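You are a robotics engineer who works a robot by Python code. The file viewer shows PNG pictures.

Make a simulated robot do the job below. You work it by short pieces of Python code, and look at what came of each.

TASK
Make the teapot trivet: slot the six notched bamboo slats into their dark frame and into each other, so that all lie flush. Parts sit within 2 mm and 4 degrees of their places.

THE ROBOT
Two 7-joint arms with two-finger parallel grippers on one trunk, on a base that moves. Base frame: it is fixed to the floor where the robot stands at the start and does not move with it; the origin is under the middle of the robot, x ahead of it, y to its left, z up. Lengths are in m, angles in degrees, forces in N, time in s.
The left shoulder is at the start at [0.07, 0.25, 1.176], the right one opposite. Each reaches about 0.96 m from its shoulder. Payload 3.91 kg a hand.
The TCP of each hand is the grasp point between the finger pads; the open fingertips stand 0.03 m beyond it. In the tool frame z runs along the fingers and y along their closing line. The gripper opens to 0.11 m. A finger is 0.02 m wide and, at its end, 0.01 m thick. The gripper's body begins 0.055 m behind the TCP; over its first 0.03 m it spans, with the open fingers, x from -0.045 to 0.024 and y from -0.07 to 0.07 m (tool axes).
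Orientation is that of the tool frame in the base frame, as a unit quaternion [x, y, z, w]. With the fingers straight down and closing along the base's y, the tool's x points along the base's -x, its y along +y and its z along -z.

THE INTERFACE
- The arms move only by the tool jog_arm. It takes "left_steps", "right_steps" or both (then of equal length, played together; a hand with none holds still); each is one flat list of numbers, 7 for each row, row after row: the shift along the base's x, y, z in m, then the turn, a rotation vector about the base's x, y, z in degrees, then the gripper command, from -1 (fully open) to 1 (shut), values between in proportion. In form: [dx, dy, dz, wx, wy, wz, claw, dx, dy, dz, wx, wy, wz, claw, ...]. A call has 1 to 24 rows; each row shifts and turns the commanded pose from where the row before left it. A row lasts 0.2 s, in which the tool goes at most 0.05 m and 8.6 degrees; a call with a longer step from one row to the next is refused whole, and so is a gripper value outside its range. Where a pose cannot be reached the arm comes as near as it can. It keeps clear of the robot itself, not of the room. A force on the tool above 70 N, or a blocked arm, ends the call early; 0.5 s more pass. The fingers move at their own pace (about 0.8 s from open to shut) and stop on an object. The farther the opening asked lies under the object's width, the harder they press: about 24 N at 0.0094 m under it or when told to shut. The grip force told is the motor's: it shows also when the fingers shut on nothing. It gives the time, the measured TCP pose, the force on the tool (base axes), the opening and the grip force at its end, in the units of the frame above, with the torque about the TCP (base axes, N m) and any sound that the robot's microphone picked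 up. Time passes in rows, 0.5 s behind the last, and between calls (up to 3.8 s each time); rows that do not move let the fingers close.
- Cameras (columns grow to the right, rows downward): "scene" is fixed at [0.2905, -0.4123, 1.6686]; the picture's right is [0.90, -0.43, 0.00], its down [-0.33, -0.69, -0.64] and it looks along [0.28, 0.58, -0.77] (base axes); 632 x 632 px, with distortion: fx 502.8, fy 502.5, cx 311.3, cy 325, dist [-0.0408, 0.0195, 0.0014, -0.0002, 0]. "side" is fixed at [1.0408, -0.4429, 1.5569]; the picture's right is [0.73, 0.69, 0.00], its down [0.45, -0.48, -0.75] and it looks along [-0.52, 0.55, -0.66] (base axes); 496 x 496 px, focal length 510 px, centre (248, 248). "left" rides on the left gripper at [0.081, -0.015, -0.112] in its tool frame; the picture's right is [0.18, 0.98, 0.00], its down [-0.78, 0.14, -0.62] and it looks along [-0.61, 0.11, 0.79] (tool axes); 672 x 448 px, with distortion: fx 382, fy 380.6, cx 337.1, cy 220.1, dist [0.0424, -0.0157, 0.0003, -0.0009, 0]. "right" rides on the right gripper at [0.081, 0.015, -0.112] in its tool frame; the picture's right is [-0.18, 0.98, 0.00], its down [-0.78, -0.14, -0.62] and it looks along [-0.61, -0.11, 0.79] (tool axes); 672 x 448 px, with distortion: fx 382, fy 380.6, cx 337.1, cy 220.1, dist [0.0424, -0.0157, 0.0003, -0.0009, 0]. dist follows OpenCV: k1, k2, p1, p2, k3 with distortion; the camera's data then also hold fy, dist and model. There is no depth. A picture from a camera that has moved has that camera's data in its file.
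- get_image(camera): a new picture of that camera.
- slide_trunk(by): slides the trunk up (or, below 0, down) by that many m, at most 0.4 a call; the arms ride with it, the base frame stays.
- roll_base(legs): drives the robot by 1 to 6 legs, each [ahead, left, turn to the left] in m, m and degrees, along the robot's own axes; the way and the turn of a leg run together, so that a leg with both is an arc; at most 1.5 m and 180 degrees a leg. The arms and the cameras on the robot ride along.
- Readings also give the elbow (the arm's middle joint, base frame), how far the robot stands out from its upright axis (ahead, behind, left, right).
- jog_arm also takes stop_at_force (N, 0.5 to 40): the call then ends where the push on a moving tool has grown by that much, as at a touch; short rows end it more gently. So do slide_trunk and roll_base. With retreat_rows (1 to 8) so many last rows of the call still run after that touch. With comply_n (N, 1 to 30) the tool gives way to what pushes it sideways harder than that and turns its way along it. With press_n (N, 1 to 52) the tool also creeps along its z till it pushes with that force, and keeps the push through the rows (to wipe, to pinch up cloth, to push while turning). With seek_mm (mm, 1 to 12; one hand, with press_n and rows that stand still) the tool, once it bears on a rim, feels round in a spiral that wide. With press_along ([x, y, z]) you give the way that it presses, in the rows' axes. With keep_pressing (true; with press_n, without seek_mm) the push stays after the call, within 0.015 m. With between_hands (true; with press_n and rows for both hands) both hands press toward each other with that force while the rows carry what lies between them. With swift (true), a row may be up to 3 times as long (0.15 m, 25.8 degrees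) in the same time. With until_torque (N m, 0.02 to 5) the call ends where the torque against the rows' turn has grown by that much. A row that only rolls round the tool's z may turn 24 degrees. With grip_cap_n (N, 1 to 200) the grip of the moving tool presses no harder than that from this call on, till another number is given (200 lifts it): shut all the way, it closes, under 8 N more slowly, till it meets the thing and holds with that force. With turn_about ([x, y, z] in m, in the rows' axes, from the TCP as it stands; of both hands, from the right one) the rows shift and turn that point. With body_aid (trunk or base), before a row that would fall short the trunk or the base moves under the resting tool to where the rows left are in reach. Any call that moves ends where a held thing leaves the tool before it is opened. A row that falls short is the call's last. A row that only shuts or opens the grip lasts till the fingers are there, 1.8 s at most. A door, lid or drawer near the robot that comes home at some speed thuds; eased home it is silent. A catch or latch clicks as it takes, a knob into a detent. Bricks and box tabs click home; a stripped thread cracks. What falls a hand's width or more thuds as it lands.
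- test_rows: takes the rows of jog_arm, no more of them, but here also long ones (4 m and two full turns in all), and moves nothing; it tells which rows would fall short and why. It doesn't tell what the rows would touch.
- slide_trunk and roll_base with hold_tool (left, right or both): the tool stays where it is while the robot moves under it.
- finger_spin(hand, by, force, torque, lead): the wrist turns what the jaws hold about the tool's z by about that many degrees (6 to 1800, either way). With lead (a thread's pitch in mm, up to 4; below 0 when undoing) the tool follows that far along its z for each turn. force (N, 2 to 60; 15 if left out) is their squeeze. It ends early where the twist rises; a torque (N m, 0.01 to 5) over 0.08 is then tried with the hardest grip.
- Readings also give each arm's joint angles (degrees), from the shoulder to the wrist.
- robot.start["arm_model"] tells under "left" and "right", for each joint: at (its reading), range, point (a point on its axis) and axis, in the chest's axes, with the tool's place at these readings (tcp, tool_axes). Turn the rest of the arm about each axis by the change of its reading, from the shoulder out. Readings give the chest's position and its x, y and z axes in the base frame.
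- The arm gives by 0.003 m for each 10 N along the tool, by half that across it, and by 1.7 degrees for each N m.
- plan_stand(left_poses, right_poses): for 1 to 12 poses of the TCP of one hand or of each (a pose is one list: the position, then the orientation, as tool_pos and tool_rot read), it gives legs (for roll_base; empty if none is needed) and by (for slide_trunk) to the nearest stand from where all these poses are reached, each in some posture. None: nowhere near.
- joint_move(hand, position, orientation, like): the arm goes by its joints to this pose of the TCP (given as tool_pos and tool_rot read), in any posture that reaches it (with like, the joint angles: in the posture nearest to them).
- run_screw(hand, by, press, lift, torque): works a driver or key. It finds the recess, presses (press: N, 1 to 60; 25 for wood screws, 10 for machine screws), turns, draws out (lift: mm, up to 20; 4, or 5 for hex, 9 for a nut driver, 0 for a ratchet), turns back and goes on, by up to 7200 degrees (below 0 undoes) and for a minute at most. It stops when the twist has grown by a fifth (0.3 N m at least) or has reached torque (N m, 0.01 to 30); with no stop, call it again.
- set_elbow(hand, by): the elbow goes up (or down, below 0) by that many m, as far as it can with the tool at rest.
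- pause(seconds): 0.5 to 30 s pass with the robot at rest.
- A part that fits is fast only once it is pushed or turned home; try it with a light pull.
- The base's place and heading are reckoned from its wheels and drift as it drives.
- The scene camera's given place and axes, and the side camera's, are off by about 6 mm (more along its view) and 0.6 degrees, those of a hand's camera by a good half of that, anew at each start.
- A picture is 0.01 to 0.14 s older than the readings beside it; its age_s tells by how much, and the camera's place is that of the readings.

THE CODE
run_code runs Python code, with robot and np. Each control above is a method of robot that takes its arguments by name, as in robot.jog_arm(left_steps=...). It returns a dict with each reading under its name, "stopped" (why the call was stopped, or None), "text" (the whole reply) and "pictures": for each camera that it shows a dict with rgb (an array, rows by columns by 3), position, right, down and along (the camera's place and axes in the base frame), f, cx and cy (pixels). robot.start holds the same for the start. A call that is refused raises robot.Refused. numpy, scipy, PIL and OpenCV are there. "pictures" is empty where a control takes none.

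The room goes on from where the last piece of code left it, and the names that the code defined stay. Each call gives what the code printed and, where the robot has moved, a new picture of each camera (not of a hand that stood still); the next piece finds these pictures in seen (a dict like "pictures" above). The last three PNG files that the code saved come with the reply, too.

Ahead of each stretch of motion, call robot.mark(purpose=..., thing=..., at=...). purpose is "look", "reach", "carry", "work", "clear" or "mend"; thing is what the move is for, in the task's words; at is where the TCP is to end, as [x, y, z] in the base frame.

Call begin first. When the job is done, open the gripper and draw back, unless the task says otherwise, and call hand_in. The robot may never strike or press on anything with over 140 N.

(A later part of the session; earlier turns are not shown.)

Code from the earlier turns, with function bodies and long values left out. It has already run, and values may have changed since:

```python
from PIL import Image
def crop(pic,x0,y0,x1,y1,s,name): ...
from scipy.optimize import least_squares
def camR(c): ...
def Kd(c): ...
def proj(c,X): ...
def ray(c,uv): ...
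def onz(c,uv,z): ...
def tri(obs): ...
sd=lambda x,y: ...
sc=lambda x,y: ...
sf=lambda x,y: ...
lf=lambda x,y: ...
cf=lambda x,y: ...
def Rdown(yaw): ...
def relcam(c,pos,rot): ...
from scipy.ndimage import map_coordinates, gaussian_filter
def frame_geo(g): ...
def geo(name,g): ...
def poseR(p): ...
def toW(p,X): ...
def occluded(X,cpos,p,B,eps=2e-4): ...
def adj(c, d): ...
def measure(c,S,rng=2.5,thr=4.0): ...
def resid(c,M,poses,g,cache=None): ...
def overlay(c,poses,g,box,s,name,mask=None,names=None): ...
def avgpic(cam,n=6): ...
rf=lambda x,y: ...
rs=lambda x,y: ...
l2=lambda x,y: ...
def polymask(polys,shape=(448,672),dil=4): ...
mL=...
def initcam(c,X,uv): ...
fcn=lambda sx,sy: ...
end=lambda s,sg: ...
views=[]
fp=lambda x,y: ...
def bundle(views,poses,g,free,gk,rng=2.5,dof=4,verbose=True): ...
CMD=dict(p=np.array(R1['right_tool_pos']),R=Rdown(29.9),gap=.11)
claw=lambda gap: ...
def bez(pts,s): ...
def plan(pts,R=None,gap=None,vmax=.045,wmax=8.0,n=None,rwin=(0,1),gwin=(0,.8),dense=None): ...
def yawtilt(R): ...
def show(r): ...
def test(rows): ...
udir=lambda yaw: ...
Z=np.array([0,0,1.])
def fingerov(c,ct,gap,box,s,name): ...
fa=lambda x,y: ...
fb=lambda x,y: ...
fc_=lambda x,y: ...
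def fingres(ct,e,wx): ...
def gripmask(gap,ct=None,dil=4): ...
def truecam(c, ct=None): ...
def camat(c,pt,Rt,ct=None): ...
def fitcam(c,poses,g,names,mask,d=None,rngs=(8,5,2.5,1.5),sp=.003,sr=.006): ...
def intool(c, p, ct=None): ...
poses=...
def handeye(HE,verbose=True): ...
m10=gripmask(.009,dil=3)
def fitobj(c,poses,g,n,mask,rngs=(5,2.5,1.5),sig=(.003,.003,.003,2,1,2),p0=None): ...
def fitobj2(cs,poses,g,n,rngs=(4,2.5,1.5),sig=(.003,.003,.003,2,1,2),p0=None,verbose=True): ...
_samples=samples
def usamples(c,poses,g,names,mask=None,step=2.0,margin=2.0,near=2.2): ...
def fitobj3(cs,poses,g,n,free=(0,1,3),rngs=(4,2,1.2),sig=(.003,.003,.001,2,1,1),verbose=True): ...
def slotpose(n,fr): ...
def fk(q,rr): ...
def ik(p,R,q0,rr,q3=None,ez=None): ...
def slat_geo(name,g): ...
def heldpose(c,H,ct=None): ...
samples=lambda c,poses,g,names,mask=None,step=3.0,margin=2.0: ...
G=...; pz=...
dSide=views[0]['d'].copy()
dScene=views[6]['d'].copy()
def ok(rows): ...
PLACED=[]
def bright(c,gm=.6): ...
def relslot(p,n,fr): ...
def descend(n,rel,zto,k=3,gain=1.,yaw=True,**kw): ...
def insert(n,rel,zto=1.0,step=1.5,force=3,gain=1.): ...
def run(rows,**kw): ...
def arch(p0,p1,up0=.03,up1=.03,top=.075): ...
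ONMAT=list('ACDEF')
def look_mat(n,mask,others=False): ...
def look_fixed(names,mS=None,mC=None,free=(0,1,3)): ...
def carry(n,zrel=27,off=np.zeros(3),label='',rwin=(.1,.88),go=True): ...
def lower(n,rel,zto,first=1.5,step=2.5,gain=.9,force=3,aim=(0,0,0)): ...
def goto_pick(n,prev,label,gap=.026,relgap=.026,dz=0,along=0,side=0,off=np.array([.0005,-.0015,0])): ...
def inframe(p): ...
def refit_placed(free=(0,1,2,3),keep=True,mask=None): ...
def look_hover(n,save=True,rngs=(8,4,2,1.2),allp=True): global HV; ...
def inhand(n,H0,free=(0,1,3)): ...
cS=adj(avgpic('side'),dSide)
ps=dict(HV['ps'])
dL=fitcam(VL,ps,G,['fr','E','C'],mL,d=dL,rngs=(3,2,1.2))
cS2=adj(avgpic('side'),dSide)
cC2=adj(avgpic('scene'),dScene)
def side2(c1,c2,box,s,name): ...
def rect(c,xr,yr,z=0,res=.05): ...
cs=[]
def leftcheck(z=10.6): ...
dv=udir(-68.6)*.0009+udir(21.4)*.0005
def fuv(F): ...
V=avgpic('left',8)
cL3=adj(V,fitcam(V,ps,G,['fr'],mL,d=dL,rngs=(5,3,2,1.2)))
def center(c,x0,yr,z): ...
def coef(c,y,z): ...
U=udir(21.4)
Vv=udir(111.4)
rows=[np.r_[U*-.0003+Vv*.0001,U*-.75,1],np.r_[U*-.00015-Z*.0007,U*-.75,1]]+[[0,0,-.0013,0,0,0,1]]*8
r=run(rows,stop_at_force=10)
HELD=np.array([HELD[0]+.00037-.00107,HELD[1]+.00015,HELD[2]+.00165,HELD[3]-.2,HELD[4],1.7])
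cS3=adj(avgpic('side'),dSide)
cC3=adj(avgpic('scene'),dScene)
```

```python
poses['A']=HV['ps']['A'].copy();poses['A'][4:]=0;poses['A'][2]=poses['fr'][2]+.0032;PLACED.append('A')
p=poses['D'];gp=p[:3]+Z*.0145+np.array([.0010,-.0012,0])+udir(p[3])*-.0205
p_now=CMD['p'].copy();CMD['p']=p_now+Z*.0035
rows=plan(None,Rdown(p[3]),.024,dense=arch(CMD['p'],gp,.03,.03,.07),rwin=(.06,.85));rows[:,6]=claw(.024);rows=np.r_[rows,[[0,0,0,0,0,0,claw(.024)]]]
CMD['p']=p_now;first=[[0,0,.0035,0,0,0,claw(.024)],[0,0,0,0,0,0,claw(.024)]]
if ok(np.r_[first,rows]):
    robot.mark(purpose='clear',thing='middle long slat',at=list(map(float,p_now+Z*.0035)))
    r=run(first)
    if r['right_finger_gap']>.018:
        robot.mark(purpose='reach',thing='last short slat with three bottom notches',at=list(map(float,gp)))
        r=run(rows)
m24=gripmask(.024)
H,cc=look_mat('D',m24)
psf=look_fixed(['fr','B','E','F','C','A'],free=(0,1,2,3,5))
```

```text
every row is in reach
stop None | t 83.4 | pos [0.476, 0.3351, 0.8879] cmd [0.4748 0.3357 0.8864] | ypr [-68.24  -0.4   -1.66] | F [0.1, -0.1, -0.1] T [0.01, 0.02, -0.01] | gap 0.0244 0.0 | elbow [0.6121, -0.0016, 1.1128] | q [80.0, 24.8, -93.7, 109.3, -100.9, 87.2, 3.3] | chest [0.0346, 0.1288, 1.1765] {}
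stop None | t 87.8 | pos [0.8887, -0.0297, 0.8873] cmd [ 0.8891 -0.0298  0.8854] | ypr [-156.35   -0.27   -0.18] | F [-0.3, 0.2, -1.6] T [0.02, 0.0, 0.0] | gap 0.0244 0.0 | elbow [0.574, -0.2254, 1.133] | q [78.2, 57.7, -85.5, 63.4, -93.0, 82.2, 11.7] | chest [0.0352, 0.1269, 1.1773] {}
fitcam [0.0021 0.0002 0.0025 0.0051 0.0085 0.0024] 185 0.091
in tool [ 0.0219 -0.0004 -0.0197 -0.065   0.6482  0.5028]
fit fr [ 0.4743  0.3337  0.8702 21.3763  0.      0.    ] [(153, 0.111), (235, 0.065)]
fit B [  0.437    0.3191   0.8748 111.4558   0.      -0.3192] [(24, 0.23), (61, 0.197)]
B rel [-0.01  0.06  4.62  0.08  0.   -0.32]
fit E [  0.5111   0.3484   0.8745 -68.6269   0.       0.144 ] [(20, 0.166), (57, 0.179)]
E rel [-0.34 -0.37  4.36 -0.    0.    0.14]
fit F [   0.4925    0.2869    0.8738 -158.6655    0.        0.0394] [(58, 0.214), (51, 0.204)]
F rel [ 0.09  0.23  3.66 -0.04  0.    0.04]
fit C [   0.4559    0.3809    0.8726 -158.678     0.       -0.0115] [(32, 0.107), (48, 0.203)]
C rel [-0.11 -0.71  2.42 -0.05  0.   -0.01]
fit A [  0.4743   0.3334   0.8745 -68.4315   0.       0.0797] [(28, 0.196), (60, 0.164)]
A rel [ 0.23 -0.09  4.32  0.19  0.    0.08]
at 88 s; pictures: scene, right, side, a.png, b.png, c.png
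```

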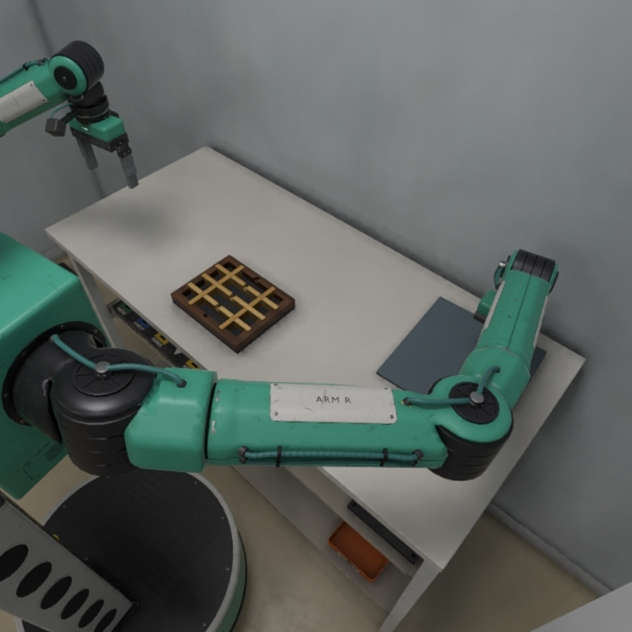

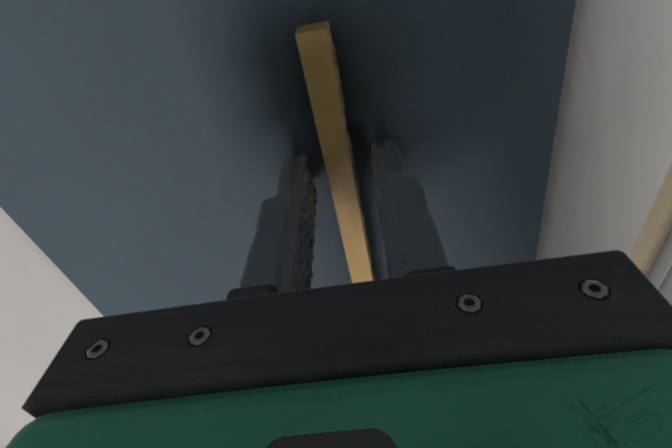

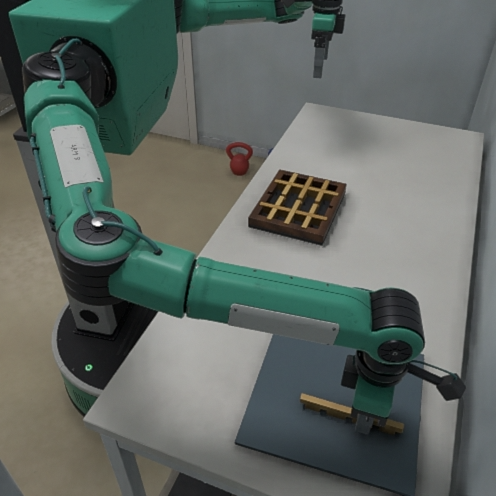

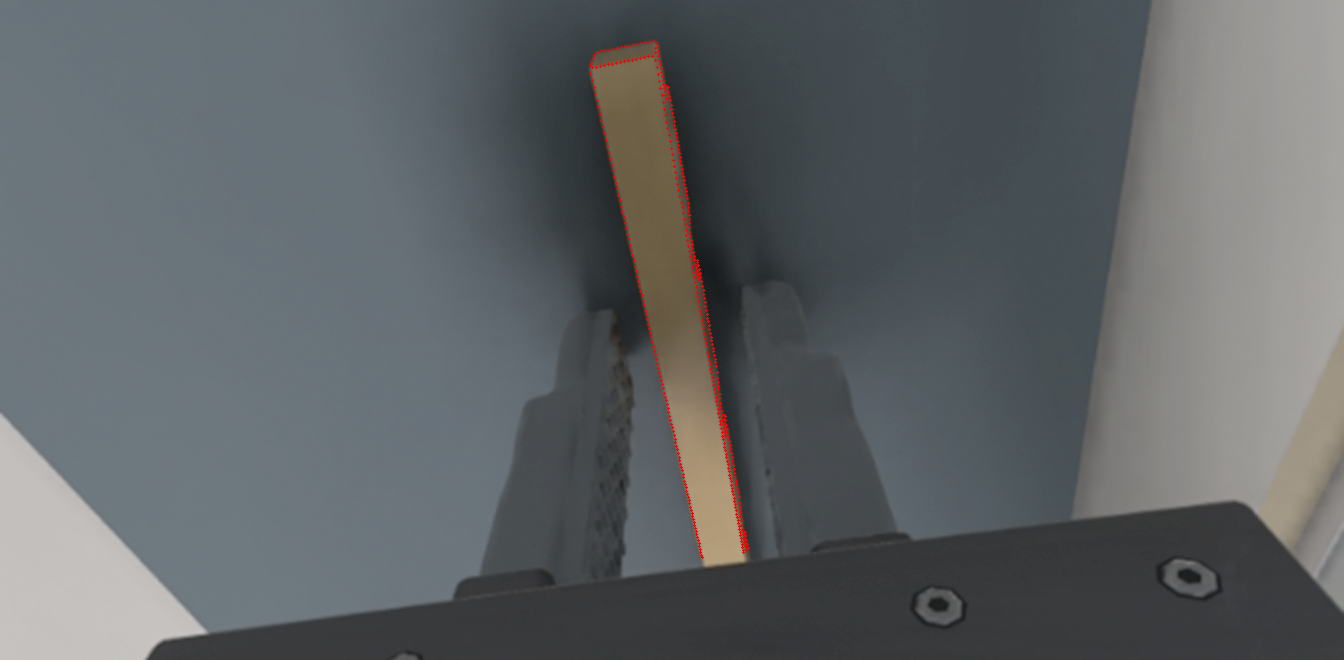

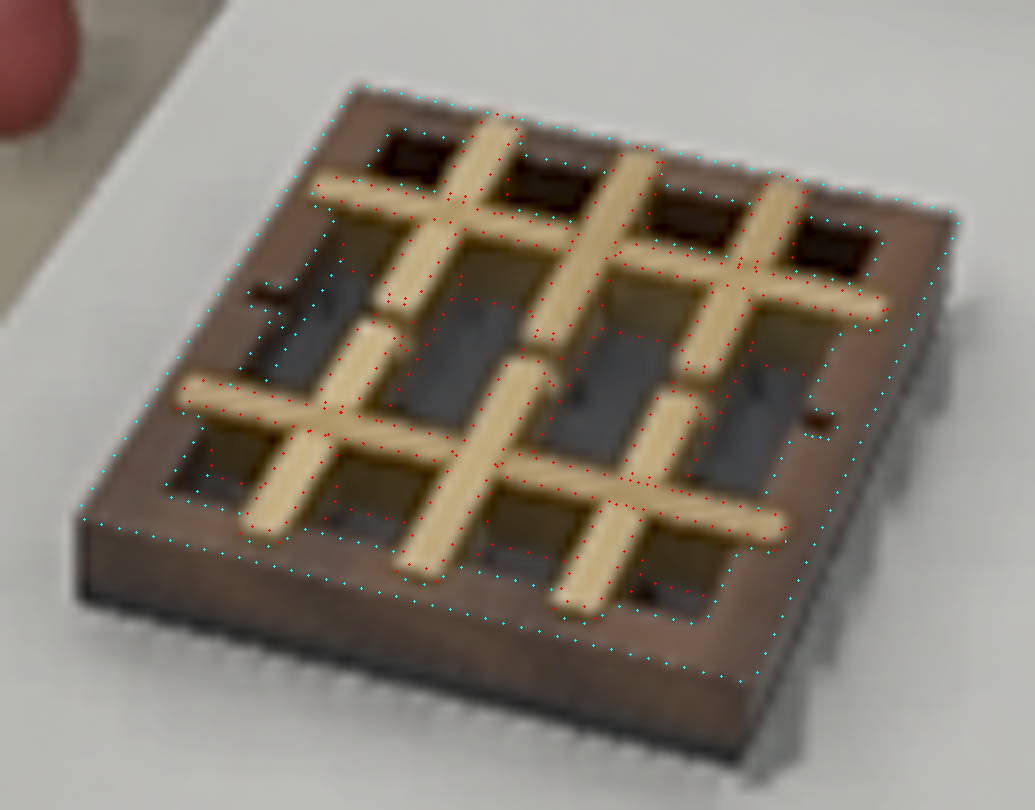

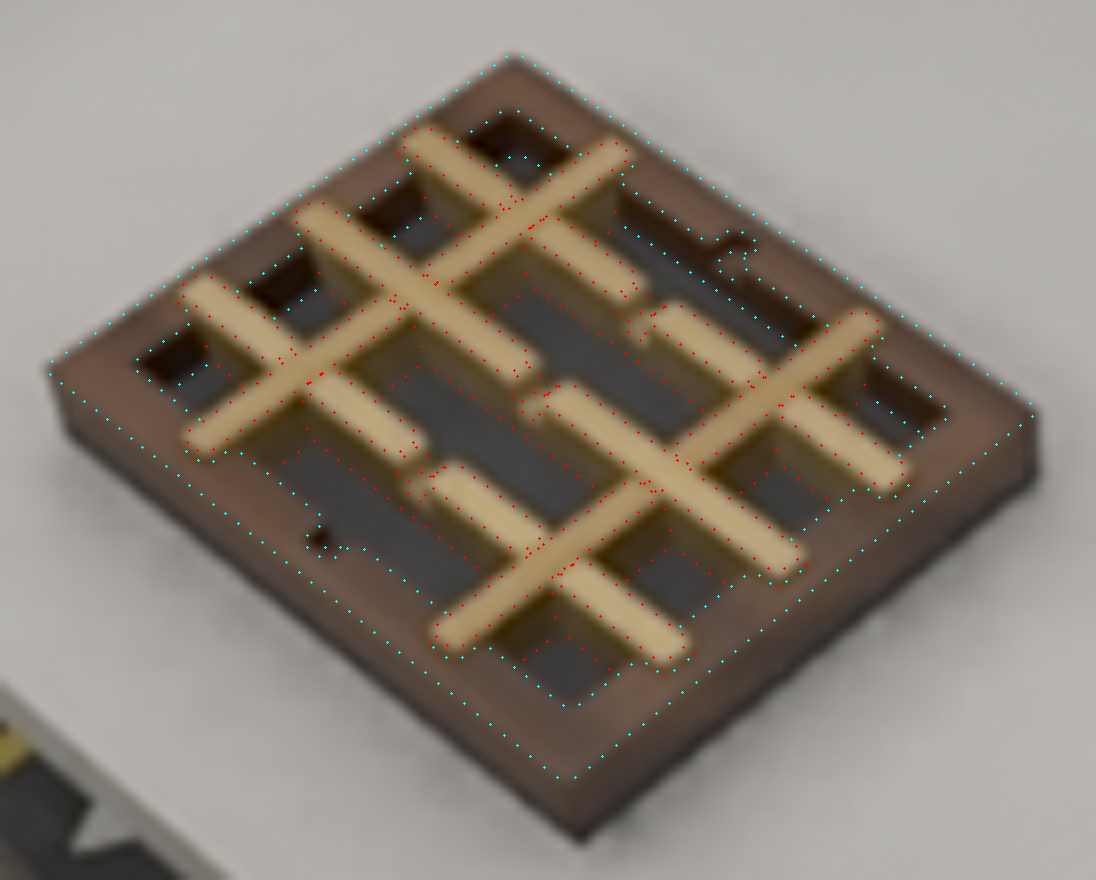

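```python
r=run([[0,0,-.0015,0,0,0,claw(.024)],[0,0,-.001,0,0,0,claw(.02)],[0,0,0,0,0,0,1]])
RD=r
def geo(name,g):
    if name=='mat':
        a,b=g['ma'],g['mb'];c=[(-a,-b,0),(a,-b,0),(a,b,0),(-a,b,0)]
        return np.array([[c[i],c[(i+1)%4]] for i in range(4)]),np.zeros((0,2,3))
    return frame_geo(g) if name=='fr' else slat_geo(name,g)
zm=pz['D'][2]-G['h']
c0=adj(views[0]['c'],dSide);q=onz(c0,[sd(268,73),sd(995,248),sd(50,688)],zm)
G['ma']=np.linalg.norm(q[1]-q[0])/2;G['mb']=np.linalg.norm(q[2]-q[0])/2
pm=np.r_[(q[1]+q[2])/2,np.degrees(np.arctan2(*(q[1]-q[0])[[1,0]])),0,0];print(pm,G['ma'],G['mb'])
pq={k:v.copy() for k,v in pz.items()};pq['mat']=pm
vs=[]
for i in (2,5,7):
    v=views[i];vs.append((adj(v['c'],fitcam(v['c'],pz,G,v['names'],v['mask'],d=v['d'],rngs=(2,1.2))),v['mask']))
for rg in (4,2,1.2):
    Ms=[measure(c,_samples(c,pq,G,['mat'],m),rg) for c,m in vs]
    def f(x):
        g=dict(G);g['ma'],g['mb']=x[4:6]
        return np.r_[np.concatenate([resid(c,M,{'mat':np.r_[x[:4],0,0]},g) for (c,m),M in zip(vs,Ms)]),(x[2]-zm)/.0003]
    s=least_squares(f,np.r_[pq['mat'][:4],G['ma'],G['mb']],loss='soft_l1',f_scale=.3,x_scale=[1e-3]*3+[.3,1e-3,1e-3]);pq['mat']=np.r_[s.x[:4],0,0];G['ma'],G['mb']=s.x[4:6]
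print(s.x,np.median(np.abs(s.fun)))
poses['mat']=pq['mat']
raw=avgpic('right',8);c,pt,Rt=truecam(raw);c['avg']=raw['avg']*1.5;print(pt)
ps={k:poses[k].copy() for k in ('D','mat')}
d=fitcam(c,ps,G,['D','mat'],m10,rngs=(10,5,2.5,1.2),sp=.002,sr=.002);cc=adj(c,d);print(intool(cc,ps['D']))
d=fitcam(c,ps,G,['mat'],m10,d=d,rngs=(3,1.2),sp=.002,sr=.002);cc=adj(c,d)
ps['D']=fitobj3([(cc,m10)],ps,G,'D');HD=intool(cc,ps['D']);print(HD)
overlay(cc,ps,G,(0,0,672,330),2,'a.png',m10)
a,b=inhand('D',HD)
```

```text
stop None | t 88.8 | pos [0.8892, -0.0307, 0.8851] cmd [ 0.8891 -0.0298  0.8829] | ypr [-156.21    0.11   -0.02] | F [0.4, -0.9, 0.9] T [-0.12, 0.12, 0.04] | gap 0.0092 24.0 | elbow [0.5765, -0.2292, 1.1303] | q [78.0, 57.6, -85.7, 63.3, -93.3, 81.8, 11.8] | chest [0.0351, 0.1269, 1.1773] {}
[ 0.832  -0.0167  0.8494 25.4972  0.      0.    ] 0.1282559051770238 0.12417767066086847
fitcam [ 0.0001  0.0003 -0.0004 -0.0003 -0.0026  0.0023] 853 0.142
fitcam [ 0.0005  0.0007  0.0007  0.0016 -0.0006 -0.0006] 743 0.082
fitcam [-0.001   0.0013  0.0008  0.0017  0.0011  0.0012] 1069 0.096
[ 0.831  -0.0157  0.8482 25.4153  0.1294  0.1246] 0.08664203798495573
[ 0.8882 -0.03    0.8853]
fitcam [-0.0005  0.0015 -0.0001 -0.0077  0.0007 -0.0049] 213 0.125
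[ 0.0197 -0.0001 -0.0147  0.1832 -0.4514  0.376 ]
fitcam [-0.0001  0.0003 -0.0003  0.0001 -0.0001 -0.0021] 128 0.048
fit D [   0.87     -0.0375    0.8709 -155.8498    0.        0.    ] [(126, 0.086)]
[ 0.0197  0.     -0.0142  0.3639 -0.0599  0.1557]
fit D [   0.8702   -0.038     0.8712 -155.7304    0.0029   -0.0073] [(125, 0.083)]
fit D [   0.8701   -0.038     0.8706 -155.7467    0.0224   -0.0073] [(126, 0.072)]
[ 0.0197  0.     -0.0142  0.3622 -0.0599  0.1557] [ 0.0198 -0.     -0.0148  0.3458 -0.0405  0.1557]
at 89 s; pictures: scene, right, side, a.png, b.png
```

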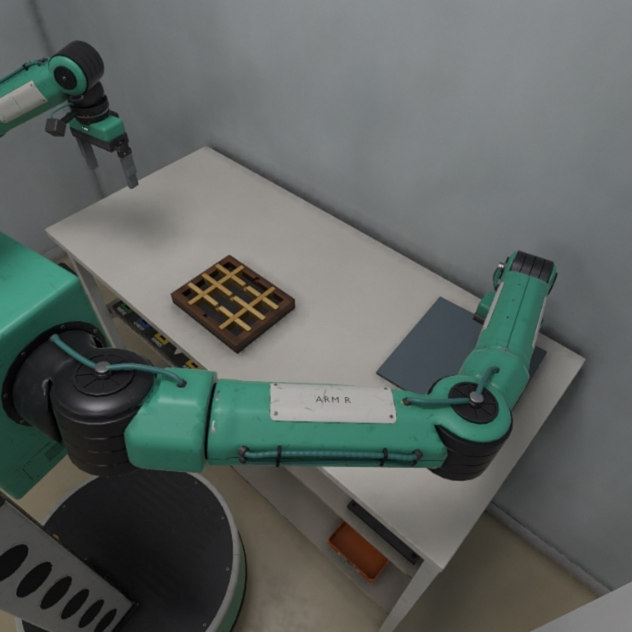

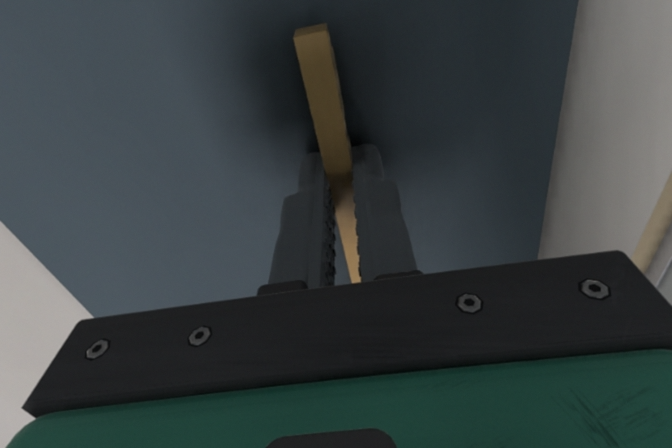

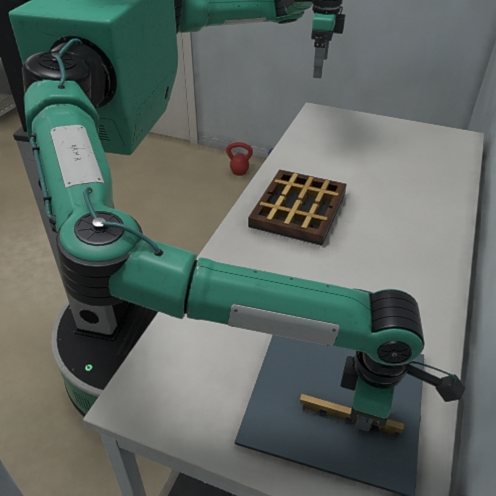

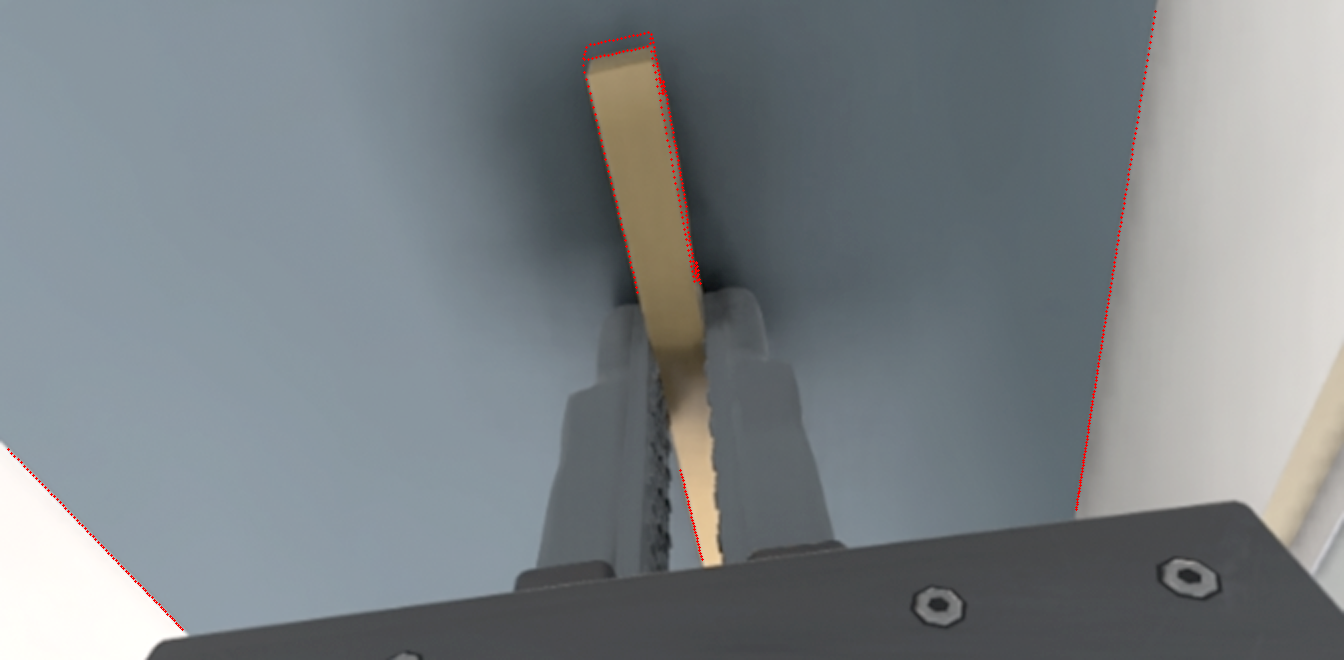

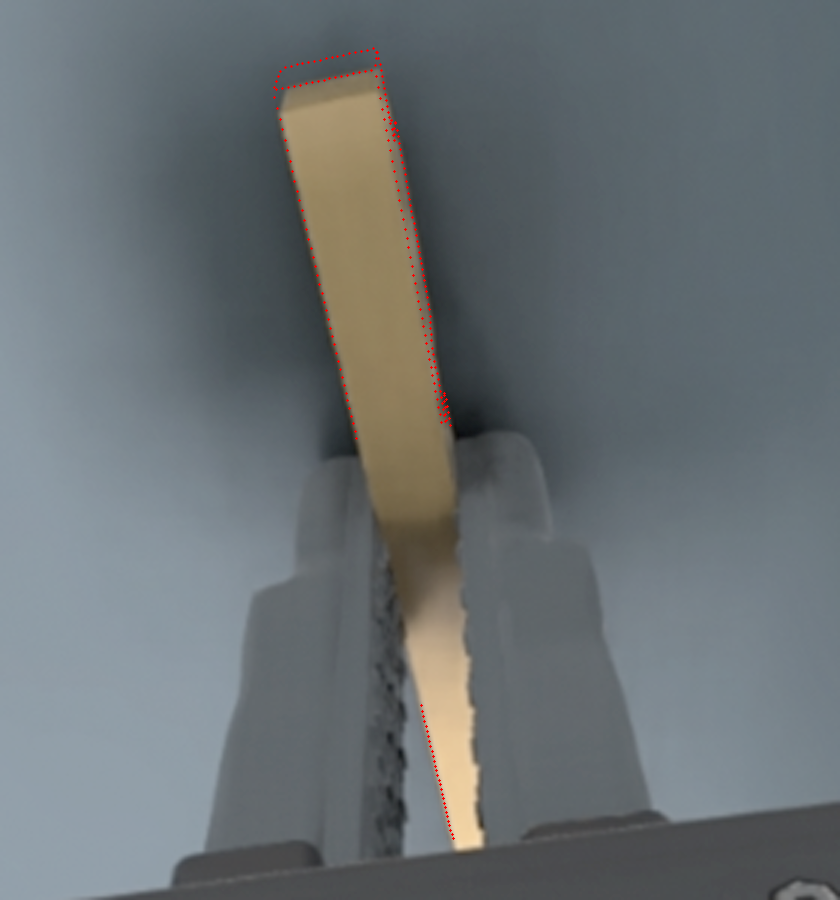

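```python
a,b=inhand('D',np.array([.0220,-.0003,-.0152,0,.4,0]))
HELD=a.copy()
if abs(HELD[0]-.022)<.001 and abs(HELD[3])<.4:
    ONMAT.remove('D')
    r=carry('D',zrel=30,off=np.array([.0003,.002,-.001]),label='last short slat into the three long slats and frame')
    rel=look_hover('D',allp=False);refit_placed(free=(0,1,3))
```

```text
fit D [   0.8682   -0.0387    0.8702 -155.7177    0.4639   -0.1626] [(141, 0.129)]
fit D [   0.8683   -0.0388    0.8706 -155.7288    0.0451   -0.1626] [(140, 0.094)]
[ 0.0218 -0.0001 -0.0152  0.3736  0.4011  0.0004] [ 0.0217 -0.     -0.0148  0.3637 -0.0178  0.0004]
17
every row is in reach
stop None | t 93.0 | pos [0.4947, 0.3428, 0.917] cmd [0.4949 0.3434 0.9144] | ypr [-158.91   -0.36   -0.05] | F [-0.9, 0.1, -0.2] T [0.01, -0.01, 0.0] | gap 0.0092 24.2 | elbow [0.6104, -0.012, 1.1203] | q [81.0, 26.0, -89.8, 108.0, -99.1, 88.6, 90.9] | chest [0.0348, 0.1278, 1.1772] {}
fitcam [ 0.0011  0.0011  0.0003 -0.0068  0.0002  0.0051] 1699 0.157
fitcam [ 0.0014 -0.      0.0007 -0.0029  0.0004  0.0037] 596 0.137
fit D [   0.4742    0.3343    0.9022 -158.6962    0.2605   -0.0413] [(137, 0.144)]
rel (kept in-hand pose) [-0.05 -0.48 32.07  0.1   0.26 -0.04] 
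rel (refit) [-0.15 -0.59 32.07 -0.06  0.26 -0.04]
B [-39.81   0.2    3.2   -0.22   0.     0.  ]
E [40.07  0.42  3.2  -0.16  0.    0.  ]
F [ -0.05 -49.95   3.2    0.16   0.     0.  ]
C [ 0.24 49.88  3.2   0.15  0.    0.  ]
A [ 0.24 -0.47  3.2   0.06  0.    0.  ]
at 93 s; pictures: scene, right, side, b.png, a.png
```

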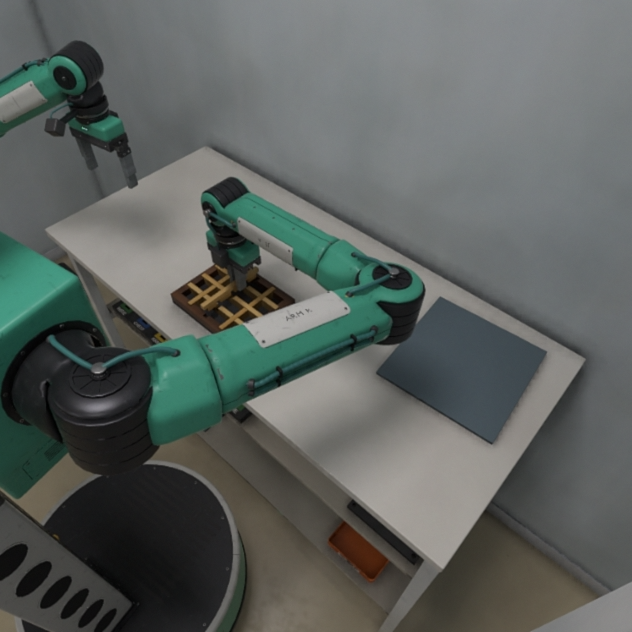

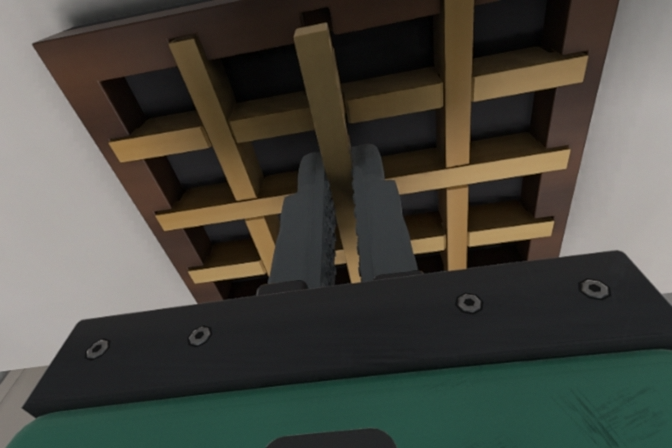

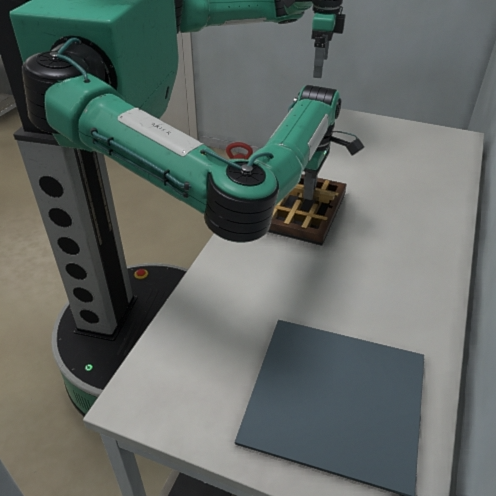

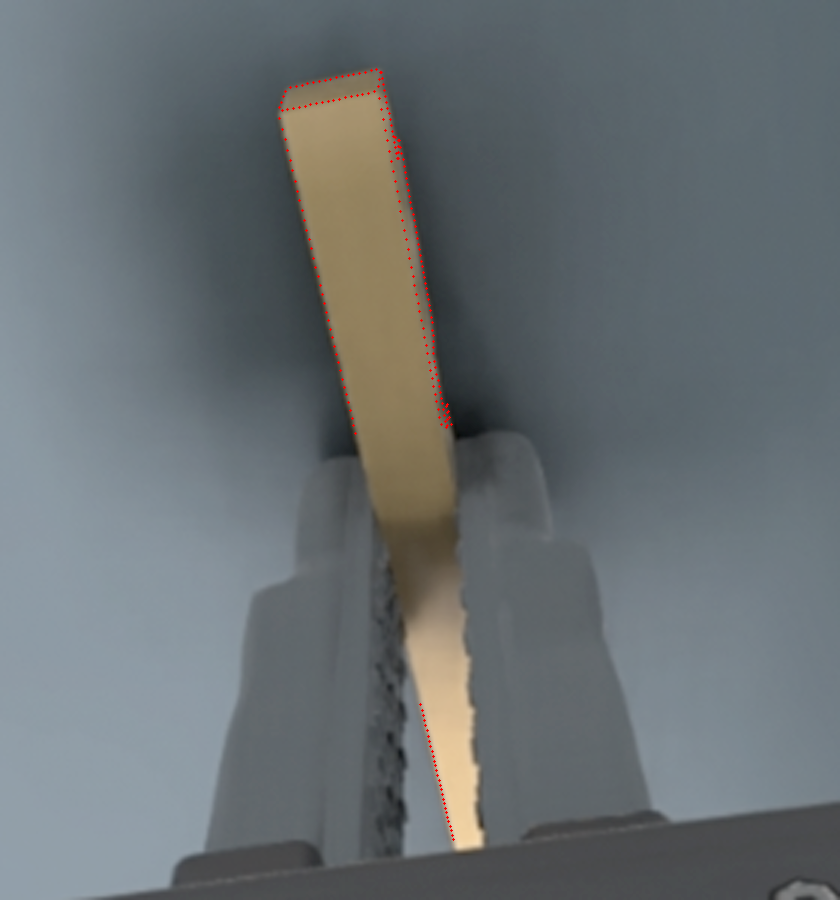

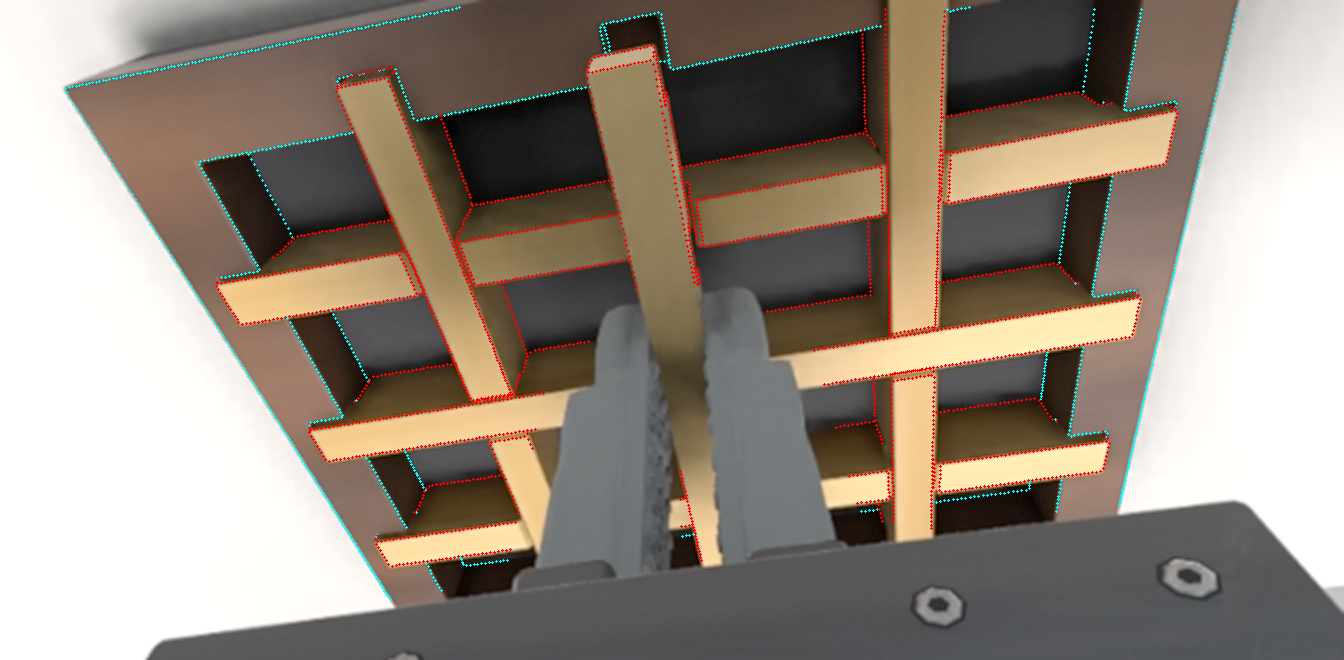

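```python
def centery(c,y0,xr,z):
    ys=np.arange(y0-10,y0+10,.1);a=rect(c,xr,(y0-10,y0+10),z=z,res=.1)[...,0].mean(0)[:len(ys)];g=np.gradient(gaussian_filter(a,3))
    i=np.argmax(g[:95]);j=105+np.argmin(g[105:]);return float(round((ys[i]+ys[j])/2,2)),float(round(ys[j]-ys[i],1))
def dcheck(z):
    a=adj(avgpic('side'),dSide);b=adj(avgpic('scene'),dScene)
    for nm,c,xs in (('side',a,(-25,-15,-5,40,55,68)),('scene',b,(-70,-58,-40,-20,-10,58,68))):
        for x in xs: print(nm,x,'D',centery(c,0,(x-4,x+4),z),'F',centery(c,-50,(x-4,x+4),3.3),'C',centery(c,50,(x-4,x+4),3.3))
    im=np.clip(np.vstack([rect(c,(-90,90),(-70,70),z=z,res=.2).transpose(1,0,2)[150:550]*1.5 for c in (a,b)]),0,255).astype(np.uint8).copy()
    for o in (0,400):
        for y in (-5,5): im[o+200+int(y/.2),::6]=(0,255,255)
    Image.fromarray(im).save('b.png');return a,b
a_,b_=dcheck(rel[2])
overlay(a_,HV['ps'],G,(270,175,350,235),13,'a.png',names=['D']);overlay(b_,HV['ps'],G,(185,255,275,330),12,'c.png',names=['D'])
```

```text
side -25 D (3.85, 8.9) F (-49.95, 11.9) C (52.05, 8.9)
side -15 D (-1.05, 5.1) F (-49.9, 11.2) C (52.35, 7.9)
side -5 D (-1.1, 5.2) F (-50.0, 9.2) C (51.15, 7.1)
side 40 D (-2.15, 5.3) F (-45.6, 10.0) C (50.35, 5.1)
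side 55 D (-0.85, 4.9) F (-49.7, 11.8) C (51.85, 10.3)
side 68 D (2.95, 12.5) F (-49.15, 11.3) C (48.55, 15.9)
scene -70 D (1.65, 11.1) F (-50.1, 11.2) C (50.0, 10.8)
scene -58 D (1.55, 10.7) F (-50.1, 10.8) C (50.0, 11.4)
scene -40 D (1.6, 10.8) F (-49.6, 6.0) C (50.5, 6.6)
scene -20 D (1.5, 10.8) F (-50.2, 11.0) C (49.8, 11.0)
scene -10 D (1.55, 10.1) F (-50.15, 10.9) C (50.0, 11.2)
scene 58 D (-1.85, 15.1) F (-49.95, 11.5) C (47.95, 14.9)
scene 68 D (-0.9, 7.2) F (-49.95, 10.7) C (47.1, 8.2)
at 93 s; pictures: b.png, a.png, c.png
```

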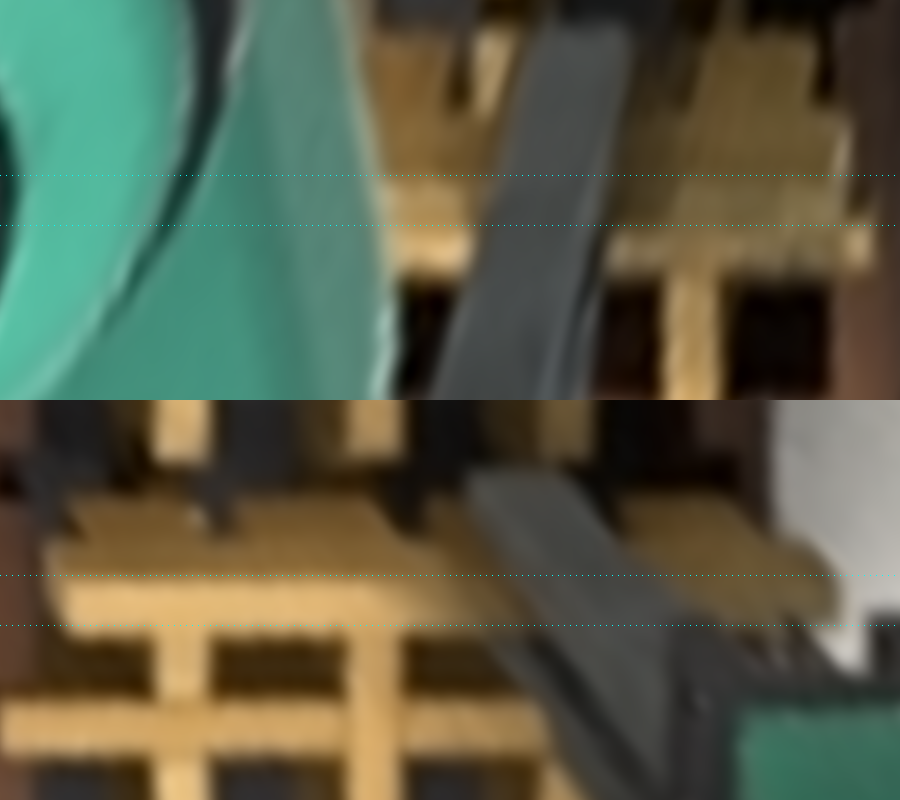

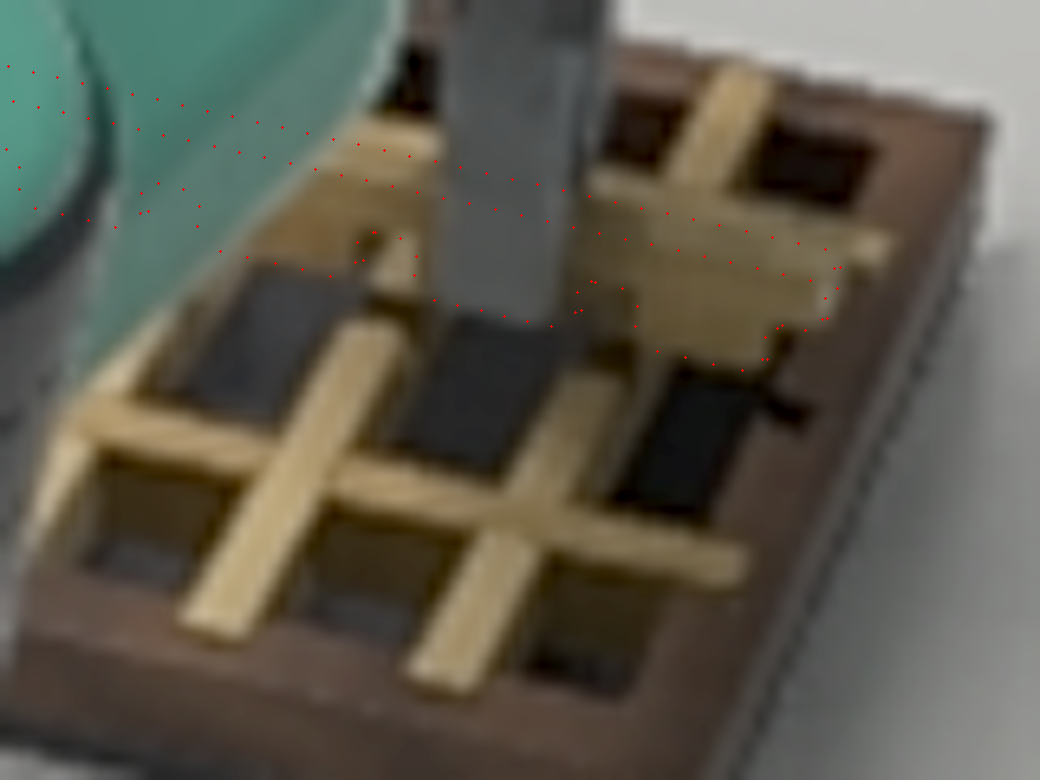

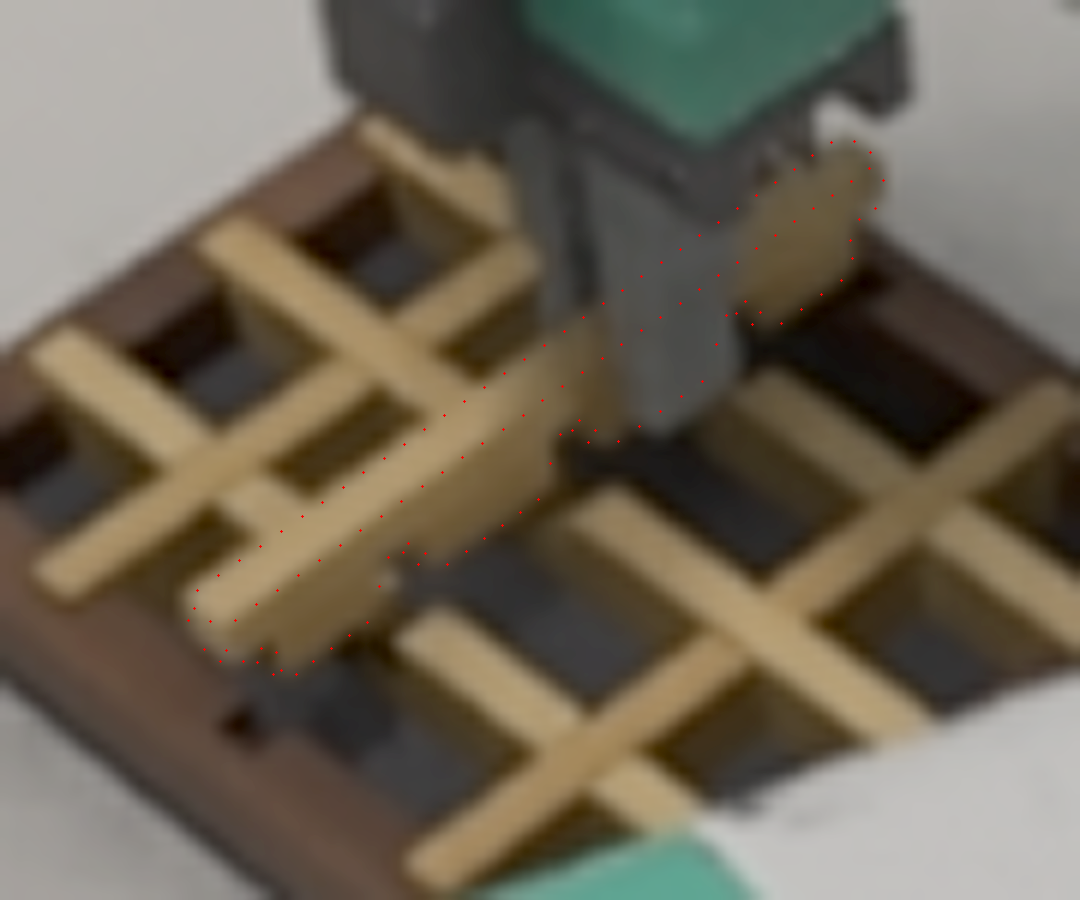

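```python
HELD=np.array([.02155,-.0001,-.0143,.25,.2,-.2])
rel=look_hover('D',save=False)
r=lower('D',rel,17,first=3,step=3,gain=.8,aim=(-.17,0,.08))
rel=look_hover('D')
```

```text
fitcam [ 0.0014 -0.0001  0.0007 -0.0027  0.0004  0.0035] 1705 0.102
fit D [   0.4743    0.3342    0.9031 -158.6759    0.0474   -0.2369] [(136, 0.149)]
rel (kept in-hand pose) [-0.31 -0.46 32.98 -0.03  0.05 -0.24] 
rel (refit) [-0.28 -0.46 32.98 -0.04  0.05 -0.24]
stop None | t 94.6 | pos [0.4937, 0.341, 0.8987] cmd [0.495  0.343  0.8984] | ypr [-158.91   -0.25   -0.07] | F [0.1, 0.4, -0.6] T [-0.01, 0.0, -0.01] | gap 0.0092 24.0 | elbow [0.6106, -0.0117, 1.1087] | q [79.5, 26.0, -90.8, 107.5, -100.8, 87.4, 90.7] | chest [0.0348, 0.1278, 1.1772] {}
fitcam [ 0.0007  0.0006  0.0001 -0.0007 -0.0001  0.002 ] 1665 0.102
fit D [   0.4745    0.3333    0.8853 -158.7011    0.062    -0.2447] [(127, 0.113)]
rel (kept in-hand pose) [-0.18  0.48 15.17 -0.02  0.06 -0.24] 
rel (refit) [-0.13  0.47 15.17 -0.07  0.06 -0.24]
at 95 s; pictures: scene, right, side, a.png
```

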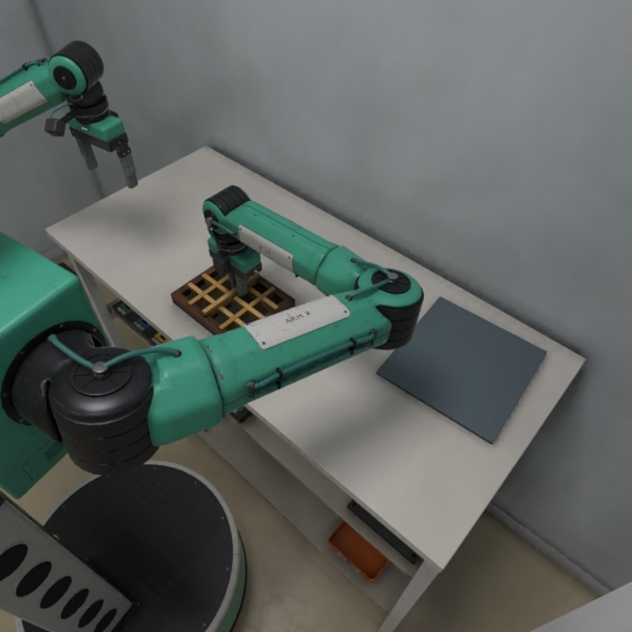

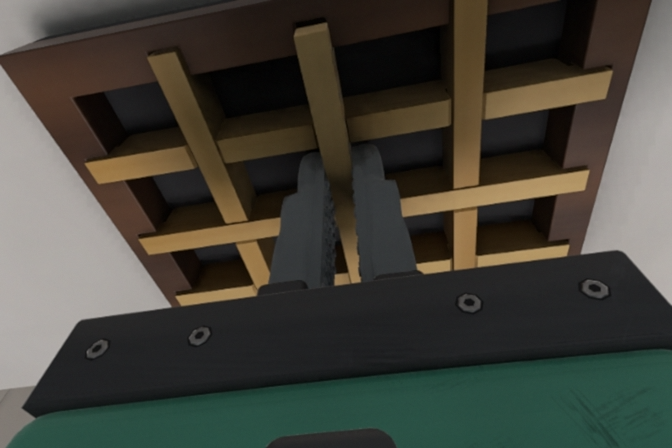

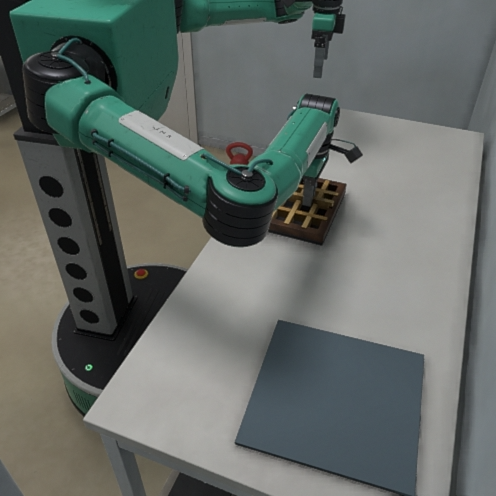

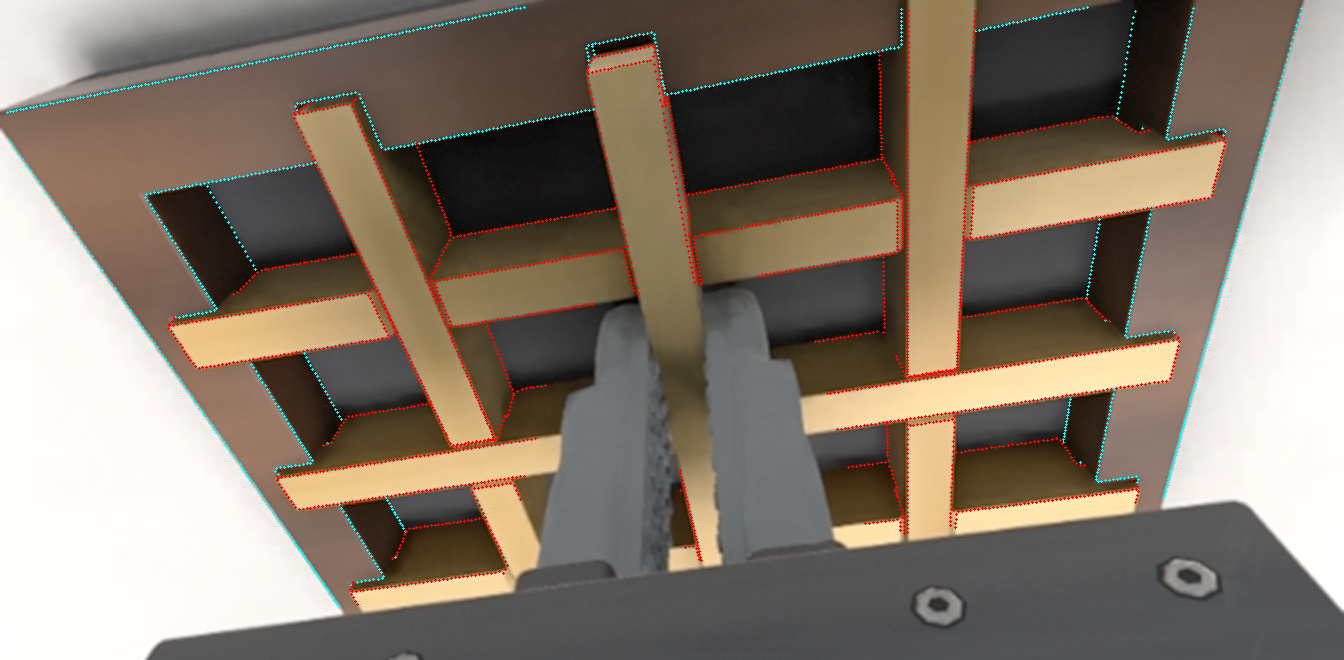

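```python
r=insert('D',np.array([0,.5,rel[2],-.12]),zto=.5,force=8,step=1.3);print(fuv(r['right_force']))
rel=look_hover('D');refit_placed(free=(0,1,3),keep=False)
a_,b_=dcheck(3.3)
```

```text
stop None | t 97.4 | pos [0.4937, 0.3426, 0.8874] cmd [0.4948 0.3435 0.8837] | ypr [-158.91   -0.25   -0.07] | F [-0.3, -1.7, 6.3] T [-0.12, 0.08, 0.02] | gap 0.0092 23.8 | elbow [0.6075, -0.0105, 1.102] | q [78.5, 25.8, -91.4, 106.7, -101.8, 86.6, 90.2] | chest [0.0346, 0.1289, 1.1762] {}
[-0.9  -1.47  6.3 ]
fitcam [ 0.0015 -0.0003 -0.0003 -0.0026 -0.0001  0.0023] 1695 0.144
fit D [   0.4749    0.334     0.8734 -158.7355    0.0534   -0.3827] [(115, 0.098)]
rel (kept in-hand pose) [-0.72 -0.08  3.2  -0.04  0.05 -0.38] 
rel (refit) [-0.7  -0.08  3.2  -0.1   0.05 -0.38]
B [-39.76   0.32   3.2   -0.07   0.     0.  ]
E [40.11  0.23  3.2  -0.13  0.    0.  ]
F [ -0.05 -49.93   3.2    0.16   0.     0.  ]
C [ 0.2  49.87  3.2   0.16  0.    0.  ]
A [ 0.2  -0.09  3.2   0.01  0.    0.  ]
side -25 D (1.4, 4.0) F (-50.05, 11.5) C (52.65, 6.5)
side -15 D (0.1, 11.8) F (-49.8, 11.4) C (50.0, 10.6)
side -5 D (0.25, 8.5) F (-50.35, 10.5) C (48.9, 11.6)
side 40 D (0.5, 7.2) F (-45.7, 9.8) C (48.5, 4.2)
side 55 D (0.35, 11.5) F (-49.55, 12.1) C (50.65, 12.7)
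side 68 D (0.1, 12.0) F (-49.4, 11.4) C (50.15, 12.1)
scene -70 D (0.25, 11.1) F (-50.0, 11.0) C (49.95, 10.9)
scene -58 D (0.3, 11.2) F (-50.1, 10.8) C (49.95, 11.5)
scene -40 D (0.25, 7.3) F (-49.65, 5.9) C (50.45, 6.3)
scene -20 D (0.05, 10.9) F (-50.2, 11.2) C (49.8, 11.0)
scene -10 D (0.15, 11.3) F (-50.2, 10.8) C (50.0, 11.2)
scene 58 D (-0.6, 10.8) F (-49.95, 11.5) C (47.8, 11.0)
scene 68 D (-1.55, 8.1) F (-49.95, 10.7) C (45.6, 10.2)
at 97 s; pictures: scene, right, side, a.png, b.png
```

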